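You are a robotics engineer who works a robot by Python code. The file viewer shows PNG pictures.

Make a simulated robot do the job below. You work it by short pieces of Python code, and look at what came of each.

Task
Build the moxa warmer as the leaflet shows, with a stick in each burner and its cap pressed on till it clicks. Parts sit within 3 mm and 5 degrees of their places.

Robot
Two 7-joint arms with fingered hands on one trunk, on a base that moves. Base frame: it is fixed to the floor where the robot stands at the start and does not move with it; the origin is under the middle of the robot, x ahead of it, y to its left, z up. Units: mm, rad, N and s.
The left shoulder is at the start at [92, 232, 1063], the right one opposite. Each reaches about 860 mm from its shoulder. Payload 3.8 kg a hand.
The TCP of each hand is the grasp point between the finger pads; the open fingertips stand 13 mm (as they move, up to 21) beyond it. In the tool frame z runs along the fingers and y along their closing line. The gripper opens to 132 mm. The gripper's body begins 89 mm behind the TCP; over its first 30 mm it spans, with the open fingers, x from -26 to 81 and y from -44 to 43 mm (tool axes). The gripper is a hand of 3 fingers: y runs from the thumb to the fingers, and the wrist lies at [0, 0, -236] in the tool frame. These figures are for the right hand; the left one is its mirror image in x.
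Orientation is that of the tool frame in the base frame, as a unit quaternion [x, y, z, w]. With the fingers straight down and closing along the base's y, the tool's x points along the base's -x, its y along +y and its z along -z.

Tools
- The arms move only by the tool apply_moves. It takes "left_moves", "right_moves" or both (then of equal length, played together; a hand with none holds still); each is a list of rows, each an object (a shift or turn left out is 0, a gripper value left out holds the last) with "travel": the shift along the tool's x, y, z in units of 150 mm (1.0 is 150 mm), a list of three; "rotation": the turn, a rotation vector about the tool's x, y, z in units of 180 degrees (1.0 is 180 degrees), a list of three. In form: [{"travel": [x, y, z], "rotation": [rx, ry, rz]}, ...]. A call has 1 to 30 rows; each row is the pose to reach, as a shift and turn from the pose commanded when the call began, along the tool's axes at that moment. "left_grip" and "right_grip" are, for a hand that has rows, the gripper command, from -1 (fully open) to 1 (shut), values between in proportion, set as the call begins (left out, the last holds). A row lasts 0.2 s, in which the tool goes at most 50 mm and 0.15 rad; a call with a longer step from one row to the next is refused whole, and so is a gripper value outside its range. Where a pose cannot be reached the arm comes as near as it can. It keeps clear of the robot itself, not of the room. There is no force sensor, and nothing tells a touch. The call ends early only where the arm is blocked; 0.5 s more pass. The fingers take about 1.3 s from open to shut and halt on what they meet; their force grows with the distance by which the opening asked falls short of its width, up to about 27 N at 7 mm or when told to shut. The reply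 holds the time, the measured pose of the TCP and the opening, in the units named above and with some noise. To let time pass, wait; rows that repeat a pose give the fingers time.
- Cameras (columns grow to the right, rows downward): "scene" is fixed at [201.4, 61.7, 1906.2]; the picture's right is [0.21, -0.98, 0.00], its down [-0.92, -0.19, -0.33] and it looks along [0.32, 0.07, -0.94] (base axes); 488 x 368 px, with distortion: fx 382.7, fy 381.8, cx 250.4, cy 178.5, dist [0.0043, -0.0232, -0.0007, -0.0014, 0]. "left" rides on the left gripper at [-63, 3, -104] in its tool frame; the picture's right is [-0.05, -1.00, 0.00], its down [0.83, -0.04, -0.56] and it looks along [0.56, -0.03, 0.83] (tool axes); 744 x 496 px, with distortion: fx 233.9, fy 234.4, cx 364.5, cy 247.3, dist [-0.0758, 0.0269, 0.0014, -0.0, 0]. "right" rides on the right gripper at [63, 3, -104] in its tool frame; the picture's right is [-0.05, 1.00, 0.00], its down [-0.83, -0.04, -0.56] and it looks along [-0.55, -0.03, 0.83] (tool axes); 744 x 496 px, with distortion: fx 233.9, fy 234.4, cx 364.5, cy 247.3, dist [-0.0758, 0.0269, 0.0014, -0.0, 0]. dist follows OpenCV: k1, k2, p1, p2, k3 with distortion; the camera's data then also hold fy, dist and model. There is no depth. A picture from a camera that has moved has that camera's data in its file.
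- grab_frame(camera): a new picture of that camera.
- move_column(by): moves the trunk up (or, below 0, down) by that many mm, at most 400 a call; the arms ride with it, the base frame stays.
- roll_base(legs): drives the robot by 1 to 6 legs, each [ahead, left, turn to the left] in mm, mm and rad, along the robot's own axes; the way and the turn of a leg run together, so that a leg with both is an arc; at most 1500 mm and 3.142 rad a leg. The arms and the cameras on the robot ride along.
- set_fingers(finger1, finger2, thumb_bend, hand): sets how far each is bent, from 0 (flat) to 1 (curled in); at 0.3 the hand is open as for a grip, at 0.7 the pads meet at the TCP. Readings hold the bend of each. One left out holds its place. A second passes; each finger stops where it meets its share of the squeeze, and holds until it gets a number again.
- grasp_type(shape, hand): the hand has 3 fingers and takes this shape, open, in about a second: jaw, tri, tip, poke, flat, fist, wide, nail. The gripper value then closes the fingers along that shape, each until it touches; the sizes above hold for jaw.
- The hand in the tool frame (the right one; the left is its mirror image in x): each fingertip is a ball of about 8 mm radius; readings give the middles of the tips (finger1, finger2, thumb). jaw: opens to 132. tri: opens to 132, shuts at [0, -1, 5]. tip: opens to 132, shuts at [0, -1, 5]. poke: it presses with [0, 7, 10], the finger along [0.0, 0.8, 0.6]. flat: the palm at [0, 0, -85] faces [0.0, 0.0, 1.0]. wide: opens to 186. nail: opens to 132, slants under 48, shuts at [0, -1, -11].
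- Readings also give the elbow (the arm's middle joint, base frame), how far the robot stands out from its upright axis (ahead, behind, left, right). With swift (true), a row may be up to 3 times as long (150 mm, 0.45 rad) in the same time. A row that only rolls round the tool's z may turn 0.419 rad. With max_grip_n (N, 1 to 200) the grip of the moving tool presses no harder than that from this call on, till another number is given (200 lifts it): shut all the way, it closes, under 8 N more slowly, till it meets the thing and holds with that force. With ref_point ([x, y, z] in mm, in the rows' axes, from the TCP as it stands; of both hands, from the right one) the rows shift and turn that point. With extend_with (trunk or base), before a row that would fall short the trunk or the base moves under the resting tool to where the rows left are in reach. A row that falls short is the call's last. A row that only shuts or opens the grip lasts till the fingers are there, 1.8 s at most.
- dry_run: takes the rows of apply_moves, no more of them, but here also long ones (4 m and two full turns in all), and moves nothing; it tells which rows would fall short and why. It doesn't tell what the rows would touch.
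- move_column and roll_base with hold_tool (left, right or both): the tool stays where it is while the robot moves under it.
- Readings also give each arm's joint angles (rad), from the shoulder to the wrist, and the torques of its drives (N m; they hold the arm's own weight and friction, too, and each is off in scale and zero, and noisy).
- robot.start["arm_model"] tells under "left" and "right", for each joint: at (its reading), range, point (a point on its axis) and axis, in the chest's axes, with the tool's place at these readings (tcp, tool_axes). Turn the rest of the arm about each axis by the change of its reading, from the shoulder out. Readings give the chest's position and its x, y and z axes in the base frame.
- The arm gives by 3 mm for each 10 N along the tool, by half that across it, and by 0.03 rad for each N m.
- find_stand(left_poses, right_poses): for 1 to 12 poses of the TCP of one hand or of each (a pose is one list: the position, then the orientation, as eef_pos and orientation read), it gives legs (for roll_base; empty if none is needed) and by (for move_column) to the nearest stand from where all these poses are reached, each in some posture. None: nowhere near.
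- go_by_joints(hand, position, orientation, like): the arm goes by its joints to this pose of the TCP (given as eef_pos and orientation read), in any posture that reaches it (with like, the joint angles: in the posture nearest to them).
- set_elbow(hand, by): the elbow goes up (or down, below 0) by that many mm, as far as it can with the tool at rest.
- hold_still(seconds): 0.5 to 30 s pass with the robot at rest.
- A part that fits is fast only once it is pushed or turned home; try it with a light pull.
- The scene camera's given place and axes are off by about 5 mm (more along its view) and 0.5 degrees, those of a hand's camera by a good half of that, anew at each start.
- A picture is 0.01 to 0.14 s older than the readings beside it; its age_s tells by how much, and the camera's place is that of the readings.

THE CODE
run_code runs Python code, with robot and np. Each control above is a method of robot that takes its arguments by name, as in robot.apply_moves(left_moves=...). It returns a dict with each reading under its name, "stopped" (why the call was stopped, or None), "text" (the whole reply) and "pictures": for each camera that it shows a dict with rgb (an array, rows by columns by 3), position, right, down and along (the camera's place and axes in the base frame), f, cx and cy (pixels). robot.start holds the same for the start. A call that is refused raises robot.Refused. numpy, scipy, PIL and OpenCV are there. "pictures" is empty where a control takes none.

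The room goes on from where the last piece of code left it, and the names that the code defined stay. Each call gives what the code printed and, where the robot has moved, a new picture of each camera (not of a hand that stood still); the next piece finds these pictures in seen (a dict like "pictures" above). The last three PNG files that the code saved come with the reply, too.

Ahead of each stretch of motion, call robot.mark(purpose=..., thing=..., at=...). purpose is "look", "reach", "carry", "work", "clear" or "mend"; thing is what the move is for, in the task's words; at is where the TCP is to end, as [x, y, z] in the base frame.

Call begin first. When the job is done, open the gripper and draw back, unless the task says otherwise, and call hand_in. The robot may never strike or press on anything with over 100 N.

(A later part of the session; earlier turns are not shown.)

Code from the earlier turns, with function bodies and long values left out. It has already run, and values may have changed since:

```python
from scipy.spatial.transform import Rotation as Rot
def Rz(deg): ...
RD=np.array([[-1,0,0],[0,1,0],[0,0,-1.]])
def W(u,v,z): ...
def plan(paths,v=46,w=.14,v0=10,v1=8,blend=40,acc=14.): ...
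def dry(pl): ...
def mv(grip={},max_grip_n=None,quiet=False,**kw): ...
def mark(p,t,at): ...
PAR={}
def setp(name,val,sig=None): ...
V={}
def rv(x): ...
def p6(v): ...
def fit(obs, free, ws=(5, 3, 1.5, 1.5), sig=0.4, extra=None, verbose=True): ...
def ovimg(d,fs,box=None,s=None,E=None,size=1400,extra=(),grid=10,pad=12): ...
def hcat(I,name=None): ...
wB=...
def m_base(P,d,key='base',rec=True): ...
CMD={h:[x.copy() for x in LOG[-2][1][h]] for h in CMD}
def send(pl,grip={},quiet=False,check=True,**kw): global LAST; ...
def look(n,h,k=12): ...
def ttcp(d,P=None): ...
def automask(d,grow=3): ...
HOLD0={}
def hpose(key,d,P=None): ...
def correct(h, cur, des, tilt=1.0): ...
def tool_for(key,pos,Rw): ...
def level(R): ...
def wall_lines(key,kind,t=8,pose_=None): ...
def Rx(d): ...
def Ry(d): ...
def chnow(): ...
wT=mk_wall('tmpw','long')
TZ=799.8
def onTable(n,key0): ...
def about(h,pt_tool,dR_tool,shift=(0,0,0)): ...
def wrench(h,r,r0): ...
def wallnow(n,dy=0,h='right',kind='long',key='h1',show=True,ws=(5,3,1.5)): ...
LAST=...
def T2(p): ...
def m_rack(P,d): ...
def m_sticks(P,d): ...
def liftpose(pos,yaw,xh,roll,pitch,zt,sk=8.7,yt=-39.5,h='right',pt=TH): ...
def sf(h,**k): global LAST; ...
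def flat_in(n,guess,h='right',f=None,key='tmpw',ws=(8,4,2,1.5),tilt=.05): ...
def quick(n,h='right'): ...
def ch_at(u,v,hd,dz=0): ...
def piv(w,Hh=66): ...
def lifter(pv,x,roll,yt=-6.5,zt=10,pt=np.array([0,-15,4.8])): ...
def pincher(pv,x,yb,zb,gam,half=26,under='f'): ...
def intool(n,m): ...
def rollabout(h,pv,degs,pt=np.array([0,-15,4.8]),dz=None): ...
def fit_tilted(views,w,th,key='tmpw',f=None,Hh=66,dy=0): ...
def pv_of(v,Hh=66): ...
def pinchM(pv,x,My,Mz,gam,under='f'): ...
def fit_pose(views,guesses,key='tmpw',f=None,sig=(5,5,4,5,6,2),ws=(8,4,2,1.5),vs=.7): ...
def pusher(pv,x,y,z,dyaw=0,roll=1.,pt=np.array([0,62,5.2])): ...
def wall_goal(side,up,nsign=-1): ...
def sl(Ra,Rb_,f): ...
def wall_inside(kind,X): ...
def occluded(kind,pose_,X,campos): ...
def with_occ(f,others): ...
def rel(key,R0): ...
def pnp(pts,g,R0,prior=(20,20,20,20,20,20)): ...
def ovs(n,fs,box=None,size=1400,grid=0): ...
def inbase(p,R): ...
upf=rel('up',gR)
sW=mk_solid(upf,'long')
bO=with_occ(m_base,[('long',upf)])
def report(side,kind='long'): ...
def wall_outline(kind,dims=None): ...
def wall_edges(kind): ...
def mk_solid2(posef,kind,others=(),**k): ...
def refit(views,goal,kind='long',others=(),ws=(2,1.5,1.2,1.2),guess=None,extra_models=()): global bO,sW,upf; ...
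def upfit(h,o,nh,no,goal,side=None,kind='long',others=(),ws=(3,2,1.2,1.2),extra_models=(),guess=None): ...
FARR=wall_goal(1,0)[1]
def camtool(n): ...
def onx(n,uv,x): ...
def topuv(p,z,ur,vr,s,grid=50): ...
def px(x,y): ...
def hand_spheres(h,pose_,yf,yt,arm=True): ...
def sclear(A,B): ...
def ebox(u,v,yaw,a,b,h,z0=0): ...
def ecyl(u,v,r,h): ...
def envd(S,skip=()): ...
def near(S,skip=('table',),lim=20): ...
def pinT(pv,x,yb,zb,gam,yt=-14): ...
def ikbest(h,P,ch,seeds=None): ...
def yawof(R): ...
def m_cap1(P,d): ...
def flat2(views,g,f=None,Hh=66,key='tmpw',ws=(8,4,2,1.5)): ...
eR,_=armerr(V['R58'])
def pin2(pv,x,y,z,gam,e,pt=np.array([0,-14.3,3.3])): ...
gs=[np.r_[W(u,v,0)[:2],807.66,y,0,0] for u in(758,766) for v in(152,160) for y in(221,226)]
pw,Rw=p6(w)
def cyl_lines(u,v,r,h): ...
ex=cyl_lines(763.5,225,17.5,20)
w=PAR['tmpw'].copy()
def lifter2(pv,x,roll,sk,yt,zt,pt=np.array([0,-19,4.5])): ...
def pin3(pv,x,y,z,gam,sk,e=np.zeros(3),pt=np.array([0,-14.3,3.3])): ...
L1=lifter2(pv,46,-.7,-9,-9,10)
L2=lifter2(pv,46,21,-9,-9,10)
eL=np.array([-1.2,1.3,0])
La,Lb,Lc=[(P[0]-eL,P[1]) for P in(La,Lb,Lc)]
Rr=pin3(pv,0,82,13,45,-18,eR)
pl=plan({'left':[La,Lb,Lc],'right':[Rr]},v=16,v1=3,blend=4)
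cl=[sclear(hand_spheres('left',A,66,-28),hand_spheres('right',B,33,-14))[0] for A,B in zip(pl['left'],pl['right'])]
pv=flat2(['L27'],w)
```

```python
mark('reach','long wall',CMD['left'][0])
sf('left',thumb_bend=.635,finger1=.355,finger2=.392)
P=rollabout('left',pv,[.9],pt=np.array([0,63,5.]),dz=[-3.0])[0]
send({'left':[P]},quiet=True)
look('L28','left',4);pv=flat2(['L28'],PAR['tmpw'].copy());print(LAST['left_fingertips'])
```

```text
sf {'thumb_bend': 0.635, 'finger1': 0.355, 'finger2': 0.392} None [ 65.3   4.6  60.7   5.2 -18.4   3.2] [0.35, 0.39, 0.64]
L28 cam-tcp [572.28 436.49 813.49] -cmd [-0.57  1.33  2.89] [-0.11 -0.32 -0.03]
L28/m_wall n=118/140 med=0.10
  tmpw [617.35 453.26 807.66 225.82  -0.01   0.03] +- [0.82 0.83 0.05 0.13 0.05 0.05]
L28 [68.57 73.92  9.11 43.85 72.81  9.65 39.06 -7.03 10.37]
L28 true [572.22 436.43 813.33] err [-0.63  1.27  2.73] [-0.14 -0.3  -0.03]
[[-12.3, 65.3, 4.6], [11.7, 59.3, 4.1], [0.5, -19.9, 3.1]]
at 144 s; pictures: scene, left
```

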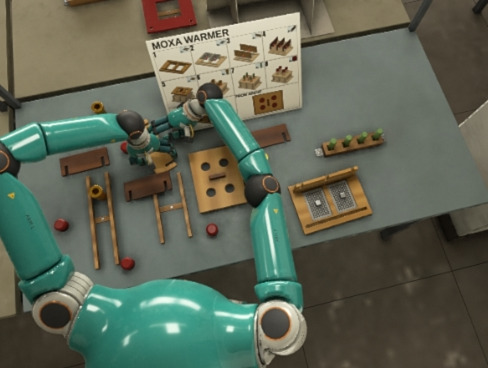

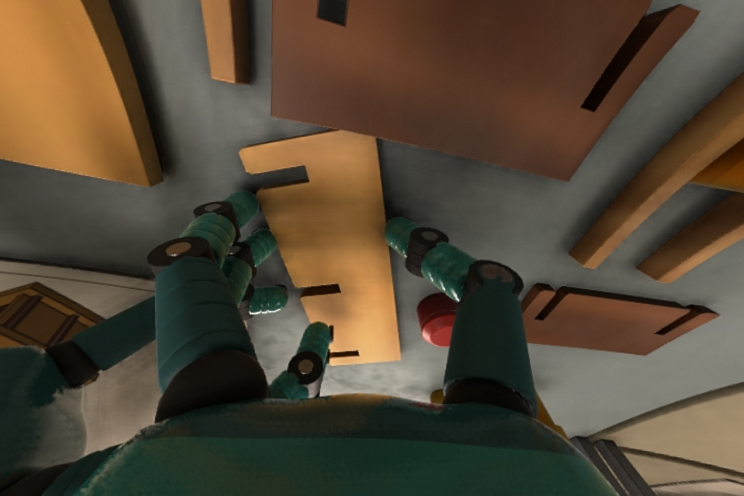

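```python
wflat=PAR['tmpw'].copy();TP=np.array([0,-19.5,3.8])
def rollrows(h,pv,degs,dz=None,pt=TP,k=.08):
    return [(P[0]-k*a*pv[1][:,1],P[1]) for a,P in zip(degs,rollabout(h,pv,degs,pt=pt,dz=dz))]
rows=rollrows('left',pv,[2,5,10,14],dz=[0,.2,.3,.3]);r=dry({'left':rows+rollrows('left',pv,[19,23])});assert 'every row' in r['text']
mark('work','long wall',rows[-1][0])
sf('left',finger1=.44,finger2=.47)
send({'left':rows},check=False)
quick('L29','left');quick('R60','right')
fit_tilted(['L29','R60'],wflat,10)
hcat([ovimg(V['L29'],[wT],box=(180,120,460,420),grid=0,size=900),ovimg(V['R60'],[wT],box=(230,0,520,400),grid=0,size=900)]).save('a.png')
```

```text
6 rows: every row is in reach
left fingertips at the last pose, as now bent (base frame): [[594.0, 380.0, 837.0], [611.0, 398.0, 837.0], [560.0, 453.0, 808.0]]
sf {'finger1': 0.44, 'finger2': 0.47} None [ 60.8   5.9  56.1   5.6 -23.8   3.3] [0.39, 0.41, 0.6]
left pos [570.5 437.  820. ] dp [-0.48  0.03  4.58] drot [ 0.32  0.22 -0.04] w 67.1 tips [[-12.2, 59.0, 5.7], [12.6, 55.0, 5.7], [-0.5, -21.9, 4.3]] q [ 2.81  1.22 -2.42  1.98 -1.13  0.74  3.  ] tau [9.51, -1.27, 2.89, -0.83, -0.12, -0.44, 0.0]
inliers 105 [616.73 451.89 817.23 224.47  13.12   0.19]
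L29 tips in wall [ 67.29  38.37   2.75  42.18  38.87   2.84  41.3  -39.14   3.34]
R60 tips in wall [  2.92  14.    24.69 -21.66  20.88  22.73   1.91  42.64 -14.49]
at 147 s; pictures: scene, left, a.png
```

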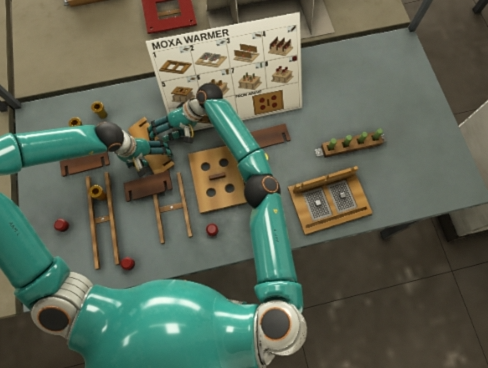

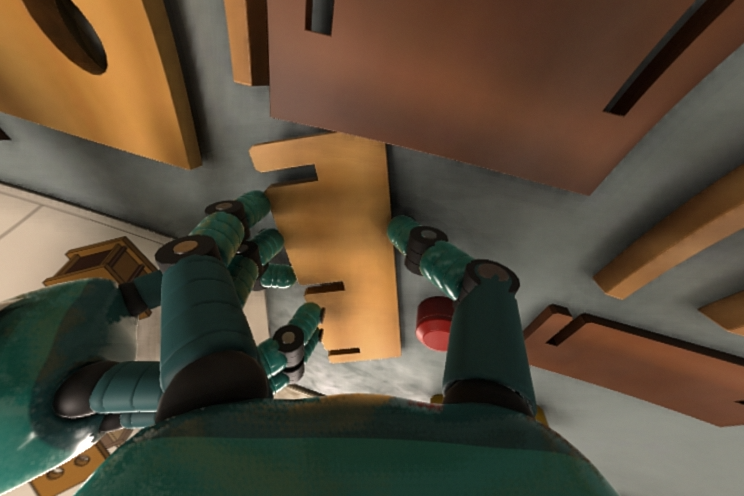

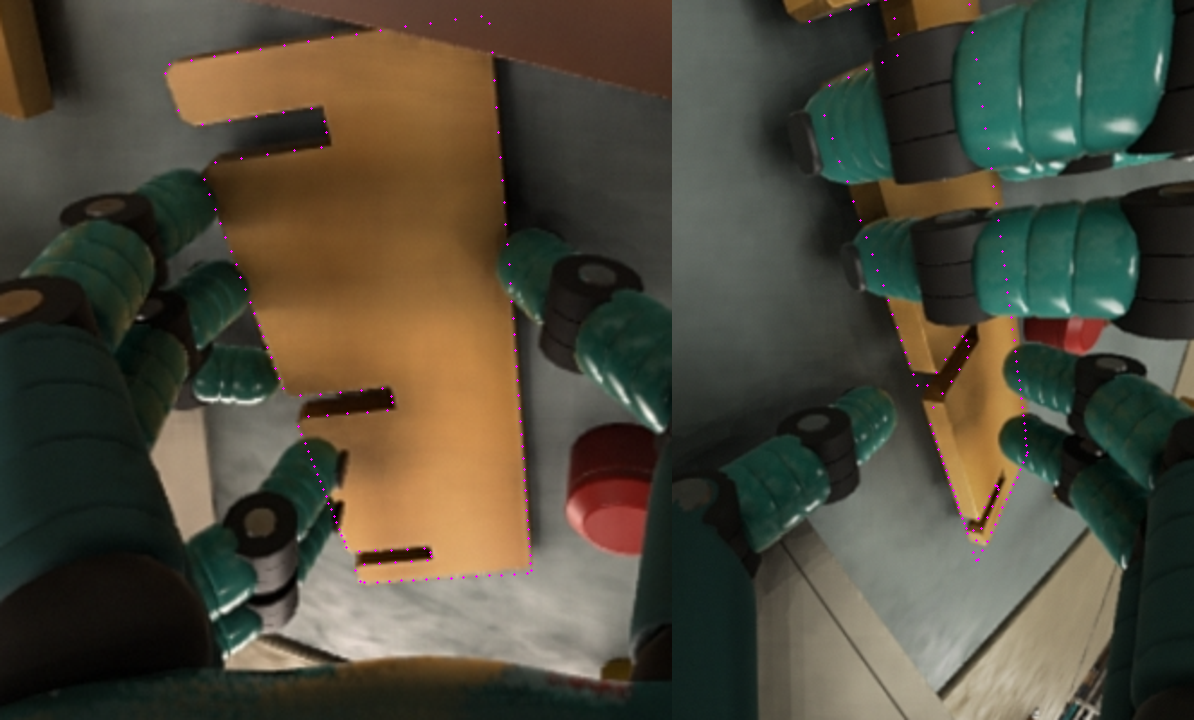

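```python
pv2=pv_of(PAR['tmpw']);pr,Rr=CMD['right'];b0=(pr+eR+Rr@[0,-14.3,3.3]-pv2[0])@pv2[1];print(b0)
rowsL=rollrows('left',pv,[4,7,8,8],dz=[.3,.5,.5,.5])
rowsR=[(pr+pv2[1]@(np.array([x,y,z])-b0),Rr) for x,y,z in((1,76,11.6),(0,67,11.4),(0,58,11.4),(0,54,11.8))]
send({'left':rowsL,'right':rowsR})
look('L30','left',4);look('R61','right',4)
fit_tilted(['L30','R61'],wflat,21)
hcat([ovimg(V['L30'],[wT],box=(180,120,460,420),grid=0,size=900),ovimg(V['R61'],[wT],box=(230,0,520,400),grid=0,size=900)]).save('a.png')
```

```text
[-0.69 78.74 13.  ]
left pos [568.7 438.4 823.3] dp [-0.88  0.06  5.01] drot [0.18 0.06 0.01] w 65.6 tips [[-12.5, 57.5, 7.1], [11.9, 54.0, 6.9], [-0.5, -21.9, 4.3]] q [ 2.88  1.28 -2.54  2.07 -1.19  0.56  3.01] tau [8.71, -3.43, 3.47, -0.87, 0.06, -0.41, 0.08]
right pos [630.1 440.8 826.3] dp [-0.11 -0.01  1.57] drot [ 0.16 -0.21 -0.19] w 33.3 tips [[12.6, 32.7, 5.6], [-13.0, 32.8, 6.1], [0.7, -14.3, 3.3]] q [ 1.95  0.27 -0.87  0.71  1.83 -1.4  -1.2 ] tau [17.73, 3.24, 3.67, 2.67, 0.68, 0.25, 0.12]
L30 cam-tcp [568.54 439.71 822.06] -cmd [-1.04  1.37  3.77] [0.28 0.07 0.02]
R61 cam-tcp [629.92 440.69 825.81] -cmd [-0.29 -0.12  1.08] [ 0.2  -0.16 -0.21]
inliers 124 [613.12 457.07 820.49 224.23  24.08   0.16]
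L30 tips in wall [ 67.29  38.23   0.01  42.66  39.04   0.41  41.68 -37.68   6.25]
R61 tips in wall [  2.56   4.    24.4  -22.03  10.41  21.28   1.37  24.7  -19.49]
at 149 s; pictures: scene, right, left, a.png
```

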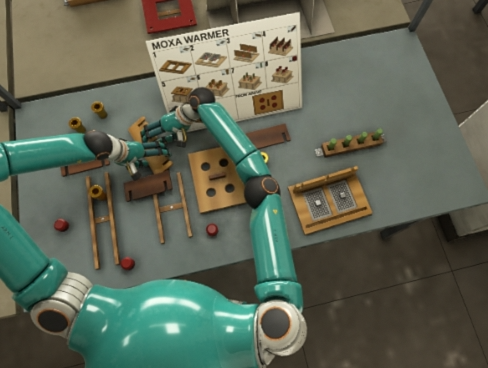

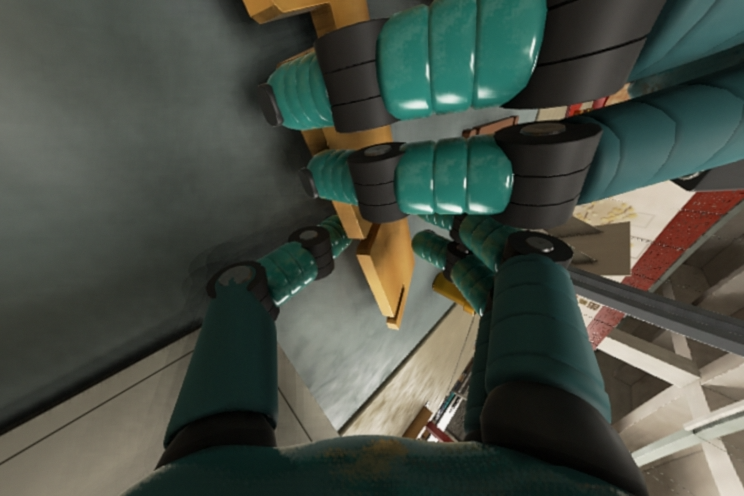

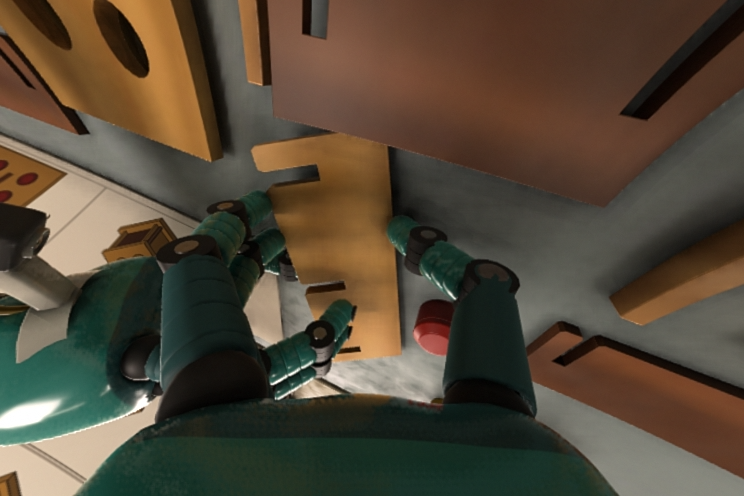

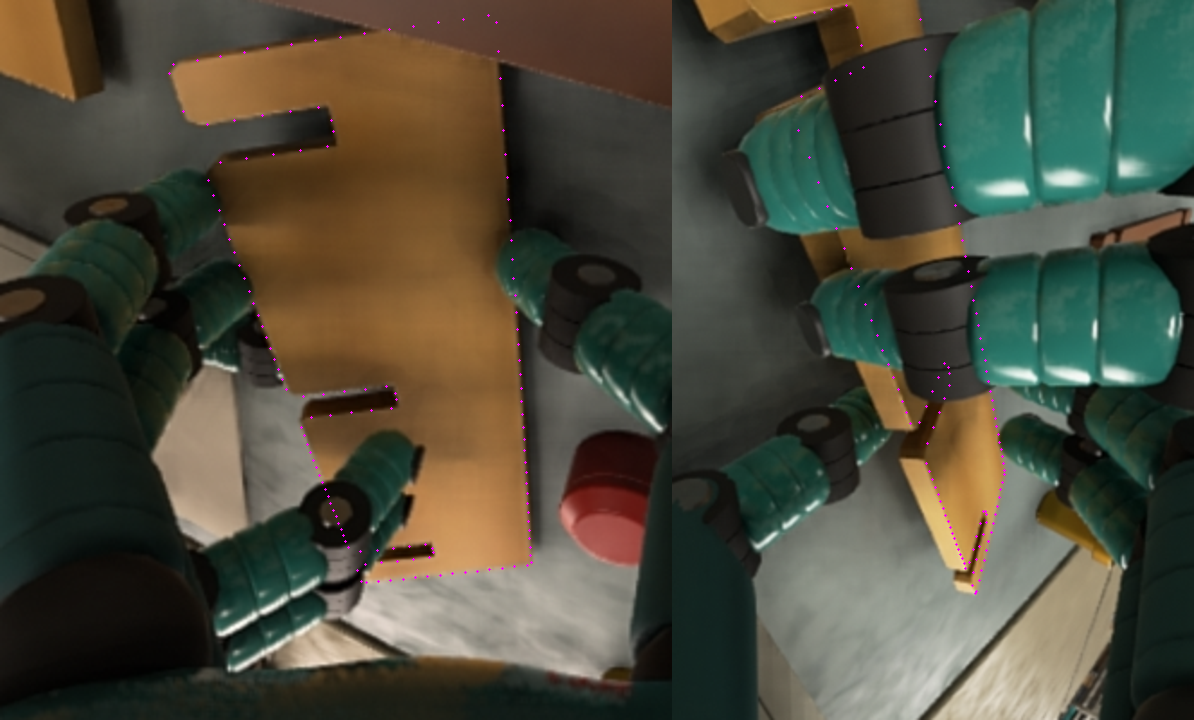

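```python
pw,Rw=p6(PAR['tmpw']);pr,Rr=CMD['right']
dvec=Rw@np.array([-.5,-8.5,2.0]);print(dvec)
mark('reach','long wall',pr+dvec)
send({'right':[(pr+dvec*.6,Rr),(pr+dvec,Rr)]},quiet=True)
sf('right',finger1=.76,finger2=.76)
mark('clear','long wall',CMD['left'][0])
sf('left',finger1=.31,finger2=.32,thumb_bend=.58)
print(LAST['right_fingertips'])
look('L31','left',4);look('R62','right',4)
g=PAR['tmpw'].copy();fit_pose(['L31','R62'],[g,g+[0,0,1,0,3,0],g+[0,0,-1,-3,-2,0]])
hcat([ovimg(V['L31'],[wT],box=(180,120,460,420),grid=0,size=900),ovimg(V['R62'],[wT],box=(230,0,520,400),grid=0,size=900)]).save('a.png')
```

```text
[-5.62  6.49 -1.64]
sf {'finger1': 0.76, 'finger2': 0.76} None [  9.4   0.9  10.6   2.5 -15.2   4.8] [0.7, 0.7, 0.67]
sf {'finger1': 0.31, 'finger2': 0.32, 'thumb_bend': 0.58} None [ 65.8   7.4  62.1   7.4 -28.7   3. ] [0.35, 0.38, 0.56]
[[11.6, 6.9, 1.3], [-12.2, 8.8, 1.9], [-0.2, -12.9, 4.8]]
L31 cam-tcp [569.22 437.24 823.83] -cmd [-0.35 -1.1   5.54] [ 0.01 -0.33 -0.15]
R62 cam-tcp [625.11 446.37 823.93] -cmd [ 0.53 -0.93  0.84] [ 0.39  0.05 -0.13]
inliers 130 [614.38 454.92 819.21 223.7   21.54   0.15]
L31 tips in wall [ 67.82  48.1    3.88  44.23  48.38   4.2   40.51 -43.14   7.72]
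R62 tips in wall [  7.2    7.11   6.65 -16.12  12.16   5.66  -0.87  14.34 -13.99]
at 152 s; pictures: scene, right, left, a.png
```

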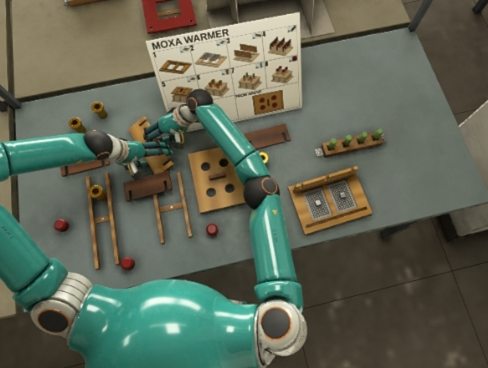

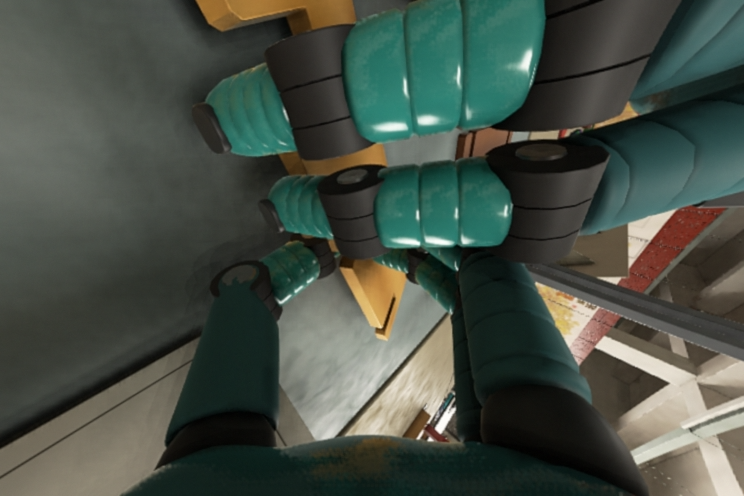

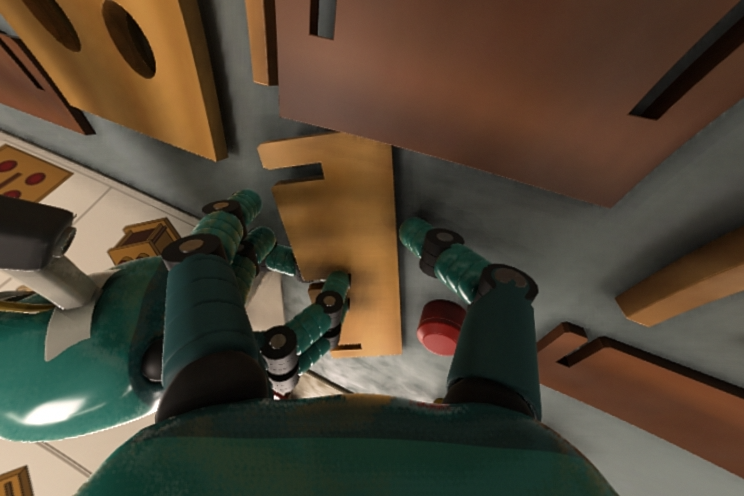

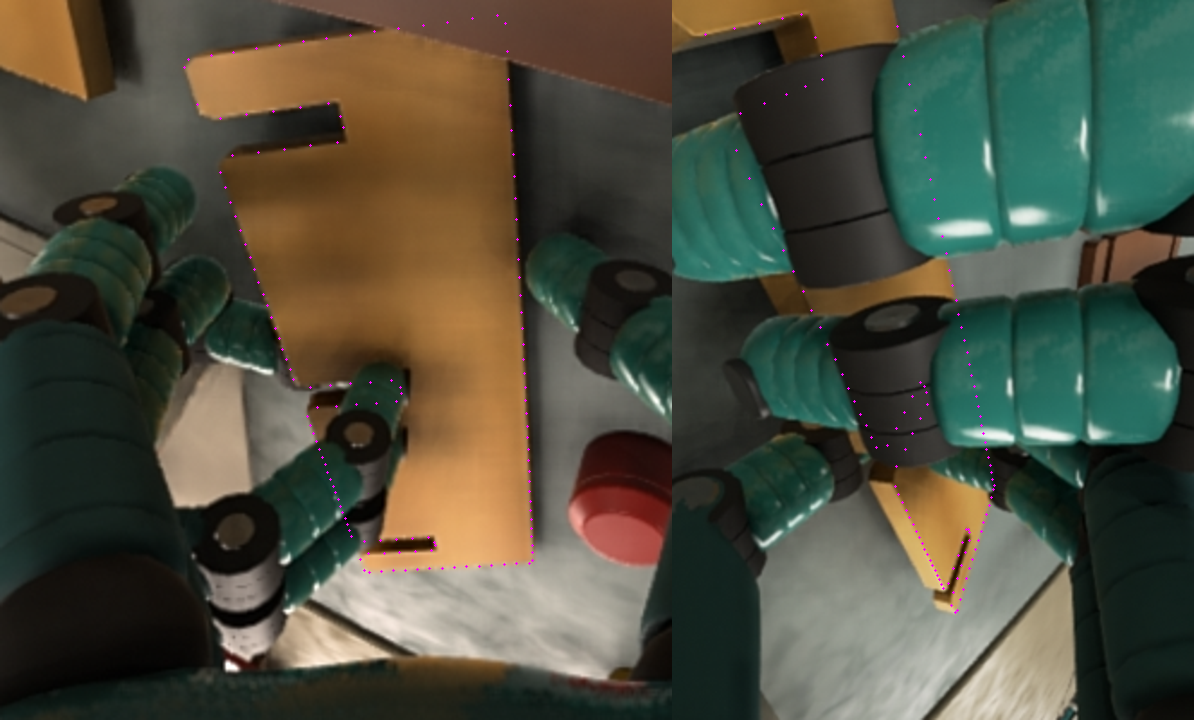

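```python
def predict_hold(key,n,pose_,frac=.8,fingers_on_top=True):
    d=V[n];p,R=ttcp(d);T=np.array(d['tips']);Rh=R.T@pose_[1];ph=R.T@(pose_[0]-p)
    l=T[0]-T[1];l/=np.linalg.norm(l);m=T[:2].mean(0)-T[2];m-=l*(m@l);m/=np.linalg.norm(m)
    n0=Rh[:,2];m*=np.sign(m@n0);ax=np.cross(n0,m);D=Rot.from_rotvec(ax/np.linalg.norm(ax)*np.arccos(m@n0)*frac).as_matrix()
    c=(T[:2].mean(0)+T[2])/2;print('settle deg',np.degrees(np.arccos(m@n0)))
    HOLD0[key]=D@Rh;setp(key,np.r_[c+D@(ph-c),0,0,0],[5]*6)
def wall_spheres(key,P,kind):
    L,H=PAR[kind+'d'][:2];X=np.array([[x,y,-4] for x in np.linspace(-L/2+3,L/2-3,17) for y in(-H/2+3,0,H/2-3)])
    return np.c_[(X@HOLD0[key].T+PAR[key][:3])@P[1].T+P[0],np.full(len(X),4.5)]
def check(pl,fing,held={},skip=('table',),lim=12):
    n=len(next(iter(pl.values())));worst=99
    for i in range(n):
        S={h:hand_spheres(h,pl[h][i] if h in pl else CMD[h],*fing[h]) for h in('left','right')};o=[]
        for h in pl:
            e=near(S[h],skip,lim)
            if e:o.append((h,e))
        for h,f in held.items():
            Wl=f(pl[h][i] if h in pl else CMD[h]);e=near(Wl,skip,lim);S[h]=np.r_[S[h],Wl]
            if e:o.append(('held',e))
        c=sclear(S['left'],S['right'])[0]
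        if c<lim:o.append(('hands',float(c)))
        if o:print(i,o)
predict_hold('hR','R62',p6(PAR['tmpw']))
gp,gR=wall_goal(-1,24,nsign=1);H=tool_for('hR',gp,gR)
print(T2(H[0]),Rot.from_matrix(H[1]@RD.T).as_euler('ZYX',degrees=True))
pr,Rr=CMD['right'];p,R=CMD['left']
OB=(W(378,-135,TZ+75),Rz(25+94)@Ry(52)@RD);print(T2(OB[0]+OB[1]@[-63,3,-104]),OB[1][:,2]@Rz(25))
wr=[(pr+W(3,-2,4),Rr),(pr+W(10,-4,25),Rr),(pr+W(0,-25,105),sl(Rr,H[1],.12)),(W(580,-110,TZ+150),sl(Rr,H[1],.6)),(W(430,-300,TZ+140),H[1]),H]
wl=[(p+W(-4,35,35),R),(p+W(-30,75,95),R),(W(520,150,TZ+140),Rz(25+140)@Ry(20)@Rx(10)@RD),(W(390,-40,TZ+115),sl(Rz(25+140)@Ry(20)@Rx(10)@RD,OB[1],.85)),OB]
pl=plan({'left':wl,'right':wr},w=.145,blend=[10,20,40,50,40]);r=dry(pl)
check(pl,{'left':(64,-30),'right':(8,-13)},{'right':lambda P:wall_spheres('hR',P,'long')},lim=15)
print(ikbest('right',H,chnow()))
```

```text
settle deg 15.014777676485604
[ 408.   -342.38  877.47] [-65.76 -14.23 -10.74]
[366.58 -14.76 889.18] [ 0.05 -0.79 -0.62]
19 rows: left hand would fall short: row 10, 11, 12, 13, 14, 15, 16, 17, 18, 19 (row 10: joint 1, 4 at its end (1 is at the shoulder); short by 18.0 mm and 0.087 rad; another posture of the arm reaches the last pose; with extend_with the robot looks for a place from which the rows are in reach)
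left fingertips at the last pose, as now bent (base frame): [[342.0, 8.0, 861.0], [353.0, -3.0, 880.0], [426.0, 49.0, 873.0]]
right fingertips at the last pose, as now bent (base frame): [[516.0, -125.0, 872.0], [527.0, -146.0, 876.0], [502.0, -144.0, 875.0]]
0 [('held', {'crB': 2.9, 'r2a': 13.4}), ('hands', -11.1)]
1 [('held', {'crB': 14.4}), ('hands', -2.1)]
2 [('hands', 7.3)]
3 [('held', {'leaflet': 14.4})]
13 [('held', {'farw': 11.9})]
(array([ 2.5 ,  1.74, -1.83,  2.11,  1.73, -1.75,  0.51]), np.float64(1.69738704846271e-13), np.float64(0.25497035744243735), array([ 328.1 , -286.11, 1124.36]))
at 152 s; pictures: scene
```

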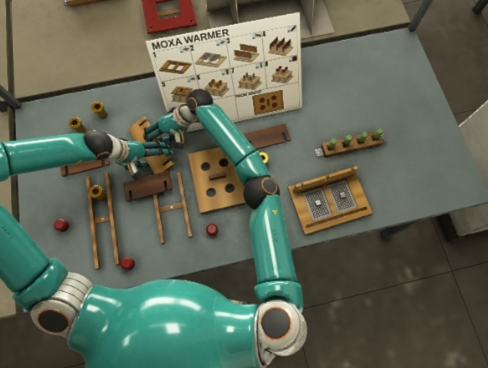

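```python
OB=(W(418,-160,TZ+75),Rz(25+75)@Ry(50)@RD);print(T2(OB[0]+OB[1]@[-63,3,-104]),ikbest('left',OB,chnow()))
nw=p6(PAR['tmpw'])[1][:,2]
Rm=Rz(25+140)@Rx(8)@Ry(8)@RD
wl=[(p+[0,0,8]+22*nw,R),(p+W(0,55,85),R),(W(640,90,TZ+135),Rm),(W(490,-90,TZ+125),sl(Rm,OB[1],.7)),OB]
wr=[(pr+W(4,-3,5),Rr),(pr+W(10,-4,25),Rr),(pr+W(-8,-25,105),sl(Rr,H[1],.12)),(W(570,-130,TZ+150),sl(Rr,H[1],.6)),(W(420,-310,TZ+145),H[1]),H]
a=plan({'left':wl},w=.145,blend=[10,30,50,40]);b=plan({'right':wr},w=.145,blend=[10,20,40,50,40])
def merge(a,b,da=0,db=0):
    (ha,A),(hb,B)=list(a.items())[0],list(b.items())[0];A=[tuple(CMD[ha])]*da+A;B=[tuple(CMD[hb])]*db+B;n=max(len(A),len(B))
    return {ha:A+[A[-1]]*(n-len(A)),hb:B+[B[-1]]*(n-len(B))}
pl=merge(a,b,0,2);print(len(a['left']),len(b['right']));r=dry(pl)
check(pl,{'left':(64,-30),'right':(8,-13)},{'right':lambda P:wall_spheres('hR',P,'long')},lim=15)
```

```text
[446.2  -43.15 893.39] (array([ 1.85,  0.52, -1.07,  2.09, -2.05,  1.04,  2.06]), np.float64(2.6329484682842404e-13), np.float64(0.4244937929139203), array([460.79, 495.89, 952.22]))
20 19
21 rows: every row is in reach
left fingertips at the last pose, as now bent (base frame): [[382.0, 23.0, 861.0], [389.0, 8.0, 880.0], [475.0, 35.0, 873.0]]
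right fingertips at the last pose, as now bent (base frame): [[516.0, -125.0, 872.0], [527.0, -146.0, 876.0], [502.0, -144.0, 875.0]]
0 [('held', {'crB': -3.4, 'r2a': 6.8}), ('hands', 5.1)]
1 [('held', {'crB': -3.4, 'r2a': 6.8}), ('hands', 3.6)]
2 [('held', {'crB': 3.2, 'r2a': 13.9}), ('hands', 13.7)]
3 [('held', {'crB': 13.6})]
4 [('hands', 7.8)]
5 [('hands', -5.6)]
6 [('hands', -8.6)]
7 [('hands', -1.5)]
8 [('hands', 5.1)]
9 [('hands', 11.3)]
10 [('hands', 11.9)]
11 [('hands', 10.8)]
12 [('hands', 9.0)]
13 [('hands', 14.7)]
at 152 s; pictures: scene
```

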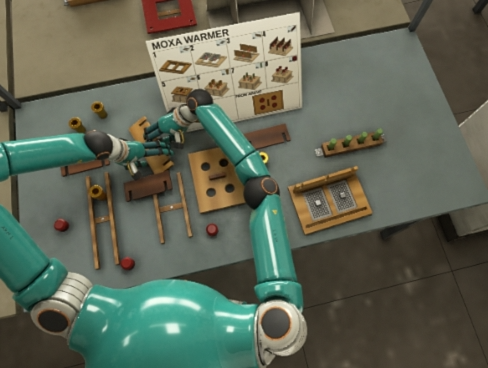

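```python
wl=[(p+[0,0,8]+22*nw,R),(p+W(0,120,105),Rz(25+165)@Rx(15)@RD),(W(610,150,TZ+135),Rm),(W(480,-60,TZ+125),sl(Rm,OB[1],.7)),OB]
a=plan({'left':wl},w=.145,blend=[10,40,50,40]);pl=merge(a,b,0,2);print(len(a['left']));r=dry(pl)
def minhands(pl,fing,held={},start=0):
    out=[]
    for i in range(start,len(next(iter(pl.values())))):
        S={h:hand_spheres(h,pl[h][i] if h in pl else CMD[h],*fing[h]) for h in('left','right')}
        for h,f in held.items():S[h]=np.r_[S[h],f(pl[h][i] if h in pl else CMD[h])]
        out.append(float(sclear(S['left'],S['right'])[0]))
    return out
fing={'left':(64,-30),'right':(8,-13)};held={'right':lambda P:wall_spheres('hR',P,'long')}
m=minhands(pl,fing,held);print(m);assert min(m[2:])>12 and 'every row' in r['text']
mark('carry','long wall',H[0])
send(pl)
look('R63','right',8);look('L32','left',8)
g=hpose('hR',V['R63'])
ovimg(V['R63'],[m_base],box=(0,0,744,496),grid=20,extra=wall_lines('hR','long',pose_=g)).save('a.png')
ovimg(V['L32'],[m_base],box=(200,0,600,260),grid=10,extra=wall_lines('hR','long',pose_=g)).save('b.png')
```

```text
19
21 rows: every row is in reach
left fingertips at the last pose, as now bent (base frame): [[382.0, 23.0, 861.0], [389.0, 8.0, 880.0], [475.0, 35.0, 873.0]]
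right fingertips at the last pose, as now bent (base frame): [[516.0, -125.0, 872.0], [527.0, -146.0, 876.0], [502.0, -144.0, 875.0]]
[5.1, 6.6, 20.6, 43.9, 58.5, 42.0, 31.7, 21.8, 18.6, 20.5, 24.8, 31.0, 37.7, 44.5, 50.9, 47.9, 46.5, 51.1, 60.1, 71.9, 78.6]
left pos [447.   33.3 874.1] dp [ 0.54  1.65 -0.7 ] drot [ 0.3  -0.1   0.09] w 85.4 tips [[-11.6, 71.7, 5.6], [11.9, 71.1, 6.0], [-0.3, -28.8, 3.4]] q [ 2.37  0.65 -1.59  2.1  -2.06  0.54  2.44] tau [14.82, 3.66, 6.64, -1.42, -0.33, -0.46, 0.12]
right pos [ 514.7 -138.3  876.8] dp [ 0.23 -0.43 -0.67] drot [0.01 0.02 0.04] w 5.9 tips [[12.0, 1.6, -0.7], [-12.0, 5.5, -0.4], [-0.3, -14.5, 5.6]] q [ 1.97  1.74 -1.22  2.12  1.72 -1.86  0.53] tau [7.83, 4.04, 5.36, -1.47, -0.05, -0.26, 0.1]
R63 cam-tcp [ 513.73 -137.63  877.36] -cmd [-0.74  0.24 -0.11] [ 0.06 -0.02 -0.01]
L32 cam-tcp [449.17  33.03 874.22] -cmd [ 2.71  1.38 -0.58] [ 0.24 -0.12  0.13]
at 157 s; pictures: scene, right, left, a.png, b.png
```

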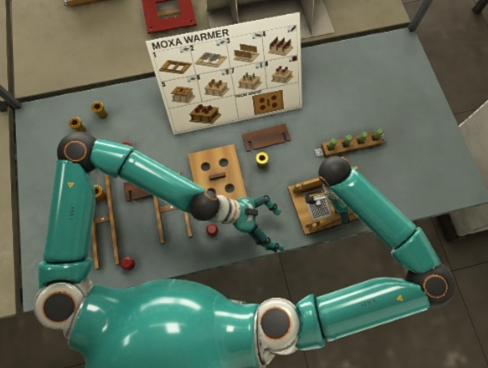

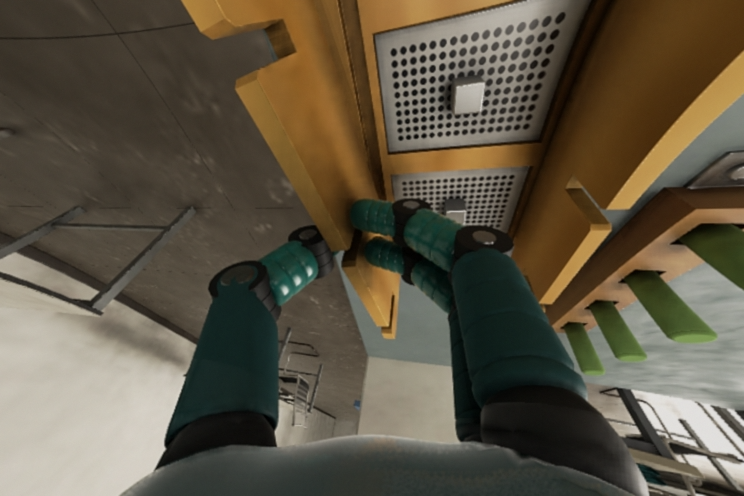

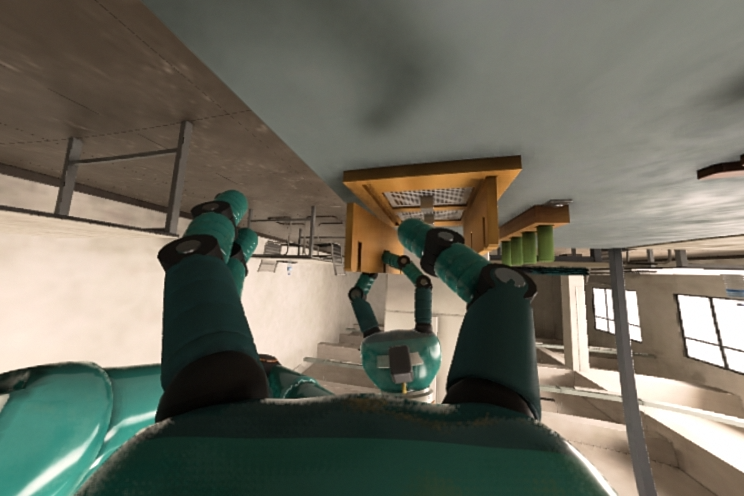

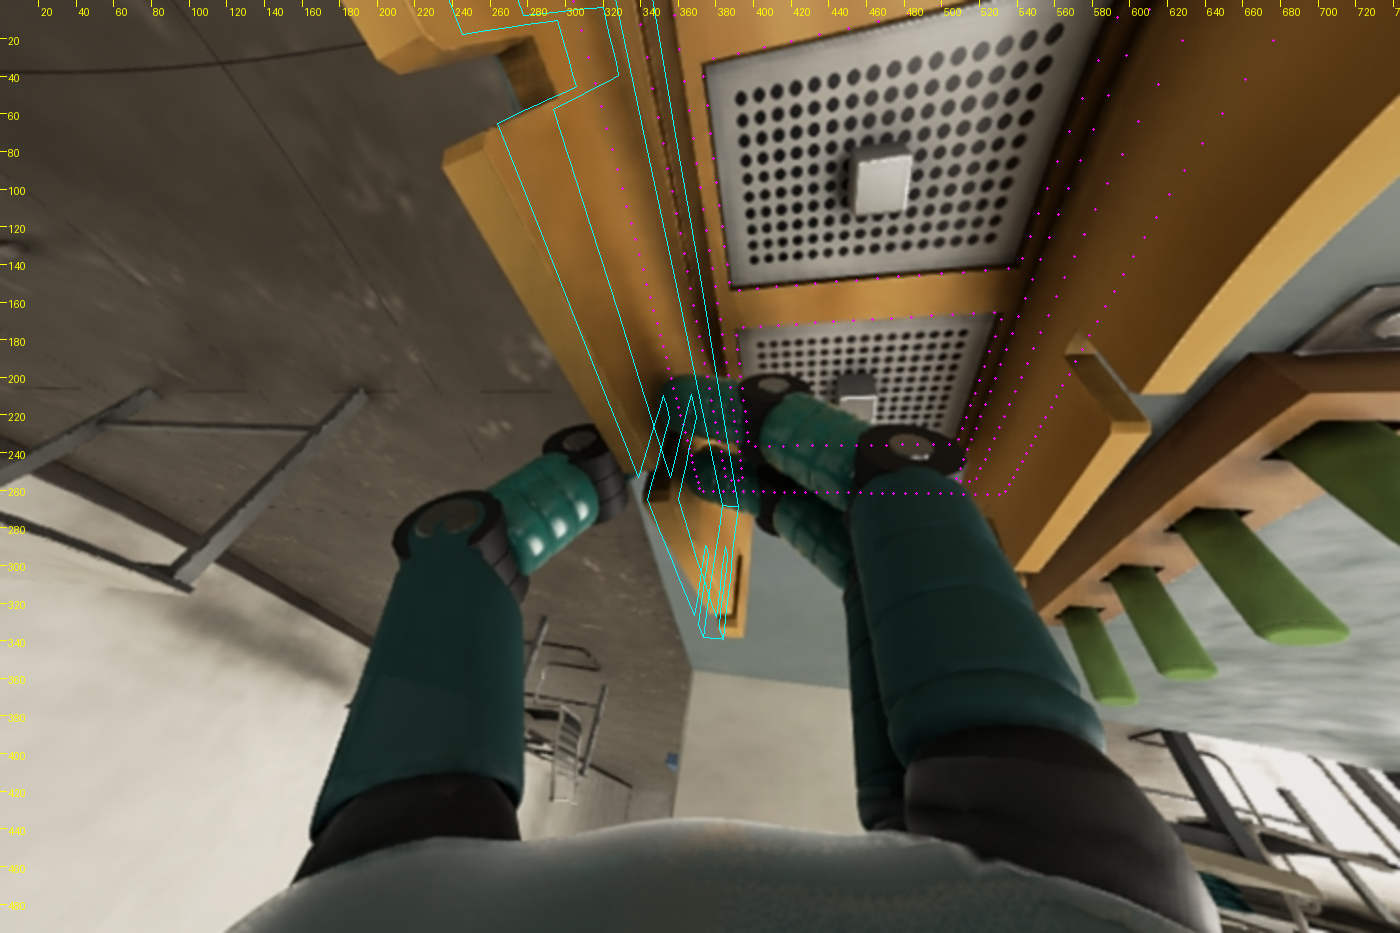

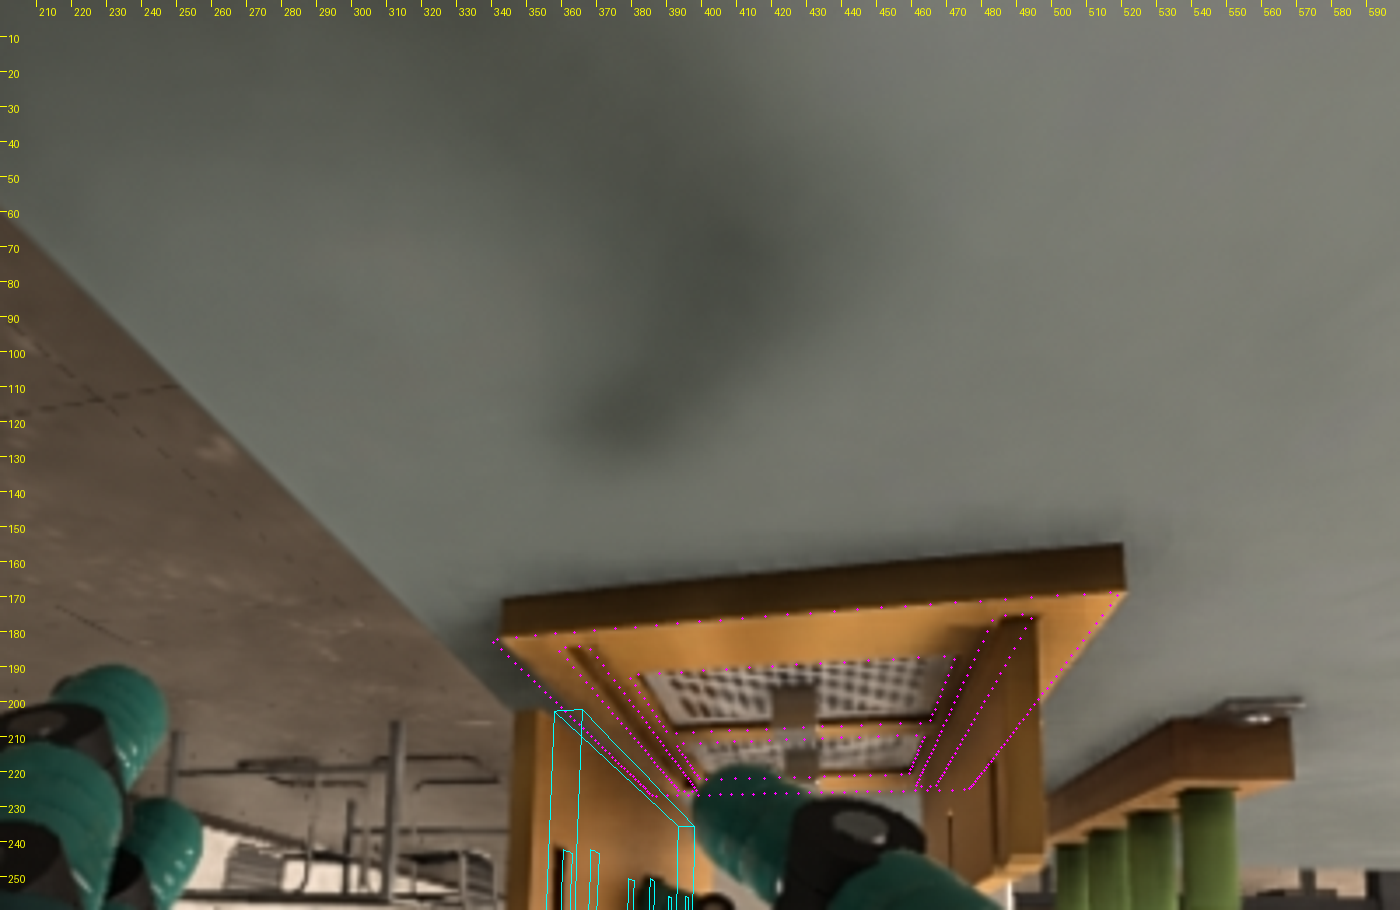

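```python
farf=lambda P:(P['farwall'][:3],FARR@rv(P['farwall'][3:]));OTH=[('long',farf)]
for n in('R63','L32'):automask(V[n]);setp('v_'+n,np.zeros(6),[1.5]*3+[.15]*3)
b0=with_occ(m_base,[('long',lambda P:g)]+OTH);fit([(n,b0) for n in('R63','L32')],['v_R63','v_L32'],ws=(3,1.5),verbose=2)
G=wall_goal(-1,24,nsign=1)
x=pnp([('L32',(95,-33,-8),(346.5,202.7)),('L32',(95,-33,0),(355.5,202.3)),('R63',(-93,33,0),(394.7,337.5)),('R63',(-93,33,-8),(383,338.5)),('R63',(71.8,33,-8),(235,88)),('R63',(71.8,33,0),(257,77)),('R63',(6.2,33,0),(345,249))],np.r_[G[0],0,0,0],G[1])
refit(['R63','L32'],G,others=OTH,guess=(x[:3],G[1]@rv(x[3:])),ws=(3,2,1.2,1.2))
ovs('R63',[sW,bO],box=(170,0,620,360)).save('a.png');ovs('L32',[sW,bO],box=(330,140,530,290)).save('b.png')
```

```text
R63/m_base n=87/360 med=0.17; L32/m_base n=186/360 med=0.16
  v_R63 [ 0.11  0.29 -0.11 -0.03 -0.01  0.  ] +- [0.38 0.37 0.26 0.13 0.11 0.11]
  v_L32 [-1.88 -0.03  0.61  0.   -0.04 -0.07] +- [0.55 0.49 0.42 0.09 0.1  0.1 ]
pnp [ 510.8  -136.29  862.37   -0.51    6.74   -0.21] res [ 0.83 -0.22 -0.81 -0.51 -0.97  0.93  0.2  -0.63 -0.94 -0.32  0.31  0.59  1.4  -0.37]
R63/s_wall n=161/398 med=0.27; R63/m_base n=99/360 med=0.15; L32/s_wall n=104/398 med=0.25; L32/m_base n=193/360 med=0.16
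  up [ 510.62 -137.02  861.91    0.37    6.89   -0.12] +- [0.16 0.16 0.18 0.19 0.1  0.13]
+end [-70.38  94.45  16.76]
-end [-47.58 -94.4   17.08]
top [-58.56   0.19  83.04]
at 157 s; pictures: a.png, b.png
```

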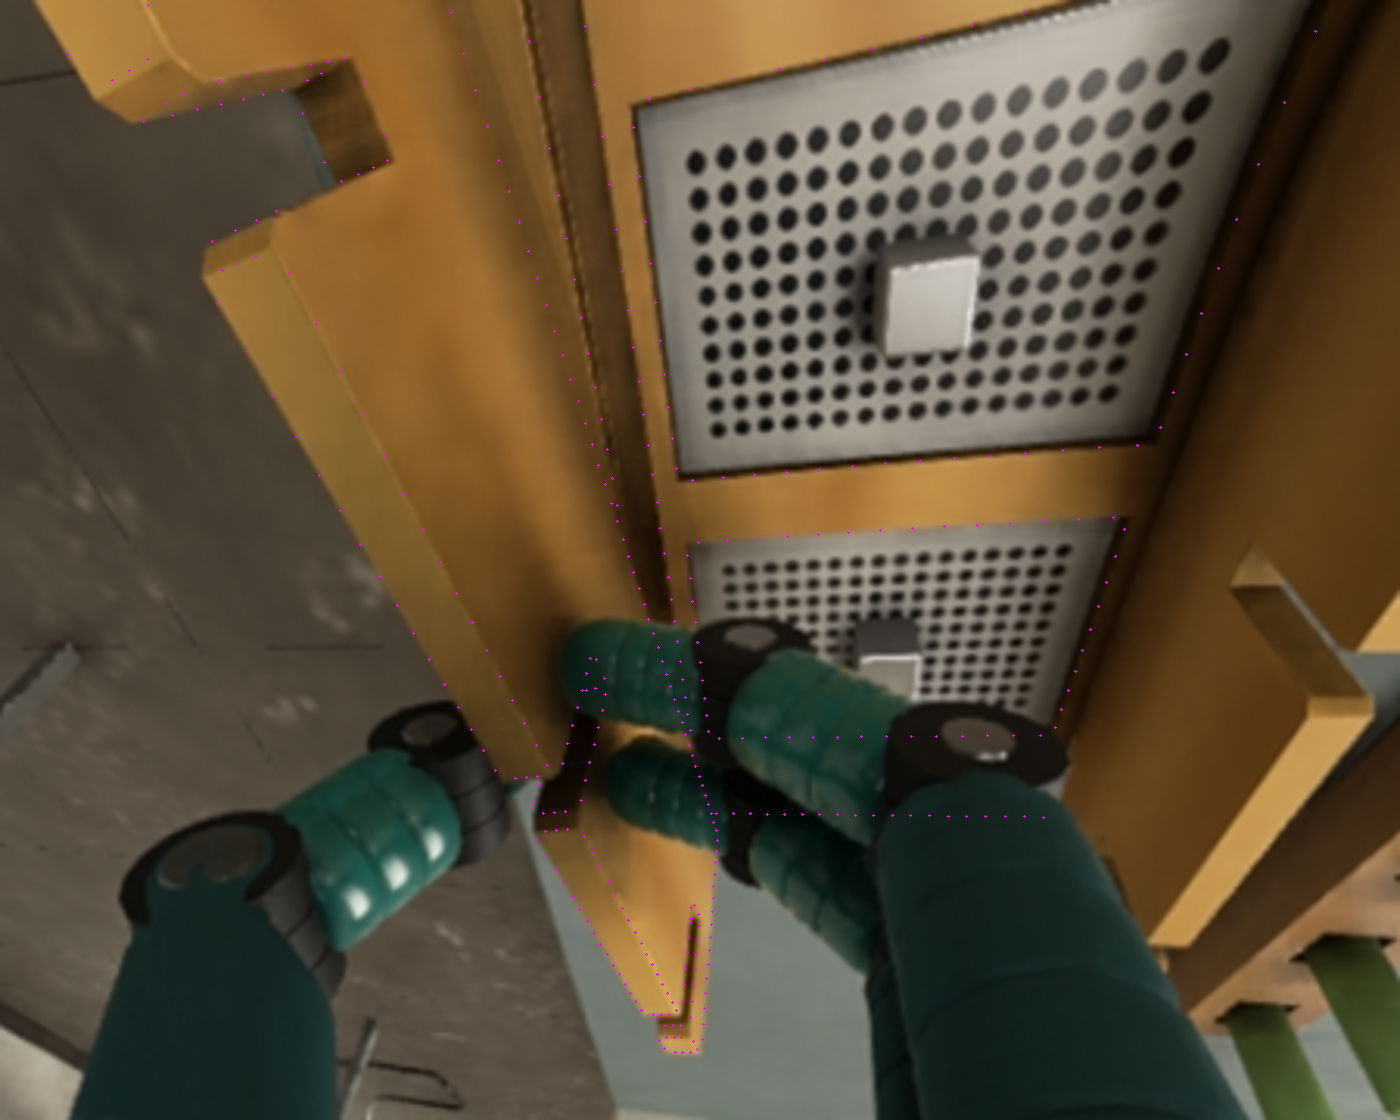

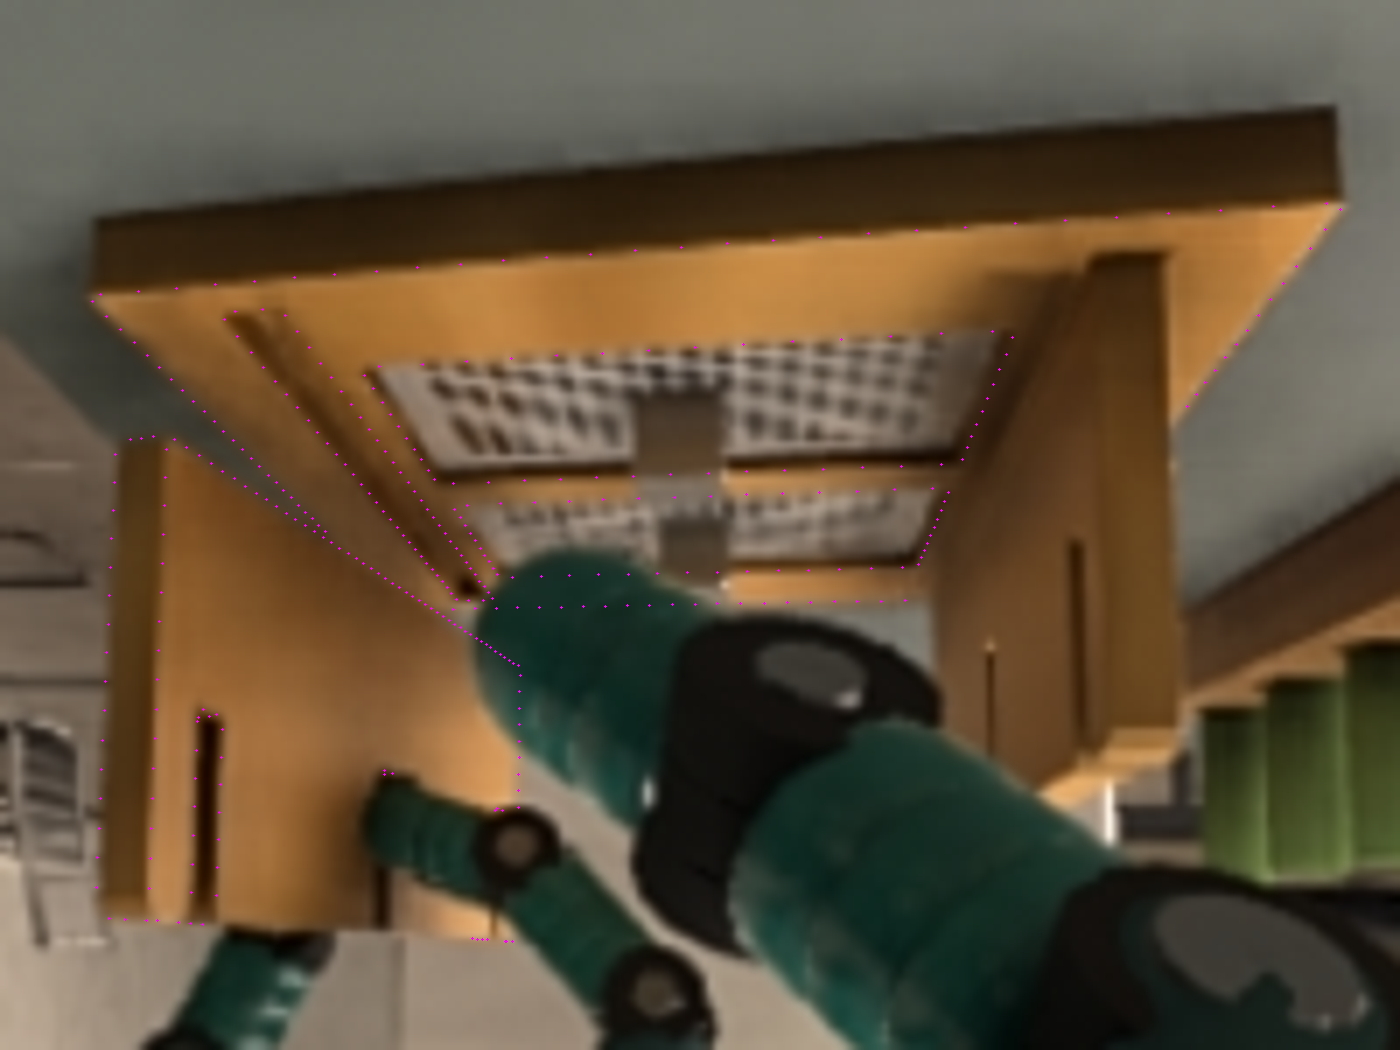

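```python
G=wall_goal(-1,9,nsign=1);P=correct('right',upf(PAR),G)
mark('carry','long wall',P[0])
mv(right=[(P[0]+[0,0,7],P[1]),P],v=12,v0=6,v1=3,blend=5)
upfit('right','left','R64','L33',G,others=OTH)
ovs('R64',[sW,bO],box=(170,0,620,360)).save('a.png');ovs('L33',[sW,bO],box=(330,140,530,290)).save('b.png')
```

```text
right pos [ 518.2 -136.6  863. ] dp [ 0.39  0.5  -0.53] drot [-0.06  0.2   0.11] w 5.9 tips [[12.0, 1.6, -0.7], [-12.0, 5.5, -0.4], [-0.3, -14.5, 5.6]] q [ 1.94  1.72 -1.24  2.08  1.72 -1.84  0.63] tau [8.06, 3.99, 5.44, -1.43, -0.03, -0.32, 0.03]
R64 cam-tcp [ 517.84 -136.78  863.42] -cmd [ 0.04  0.31 -0.11] [-0.05  0.13 -0.  ]
L33 cam-tcp [446.84  32.35 874.9 ] -cmd [0.39 0.7  0.1 ] [ 0.19 -0.04  0.23]
R64/s_wall n=180/398 med=0.24; R64/m_base n=77/360 med=0.16; L33/s_wall n=96/398 med=0.19; L33/m_base n=128/360 med=0.16
  up [ 513.82 -135.84  847.83    0.36    0.05   -0.05] +- [0.15 0.14 0.19 0.15 0.1  0.13]
+end [-55.71  95.14   2.75]
-end [-55.56 -95.08   2.93]
top [-55.21   0.1   68.95]
R64 true [ 516.97 -136.61  863.26] err [-0.83  0.48 -0.27] [-0.09  0.18  0.06]
tips in wall [  8.92  12.95   6.34 -14.88  17.78   5.24  -0.08  12.67 -12.87]
at 158 s; pictures: scene, right, a.png, b.png
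```

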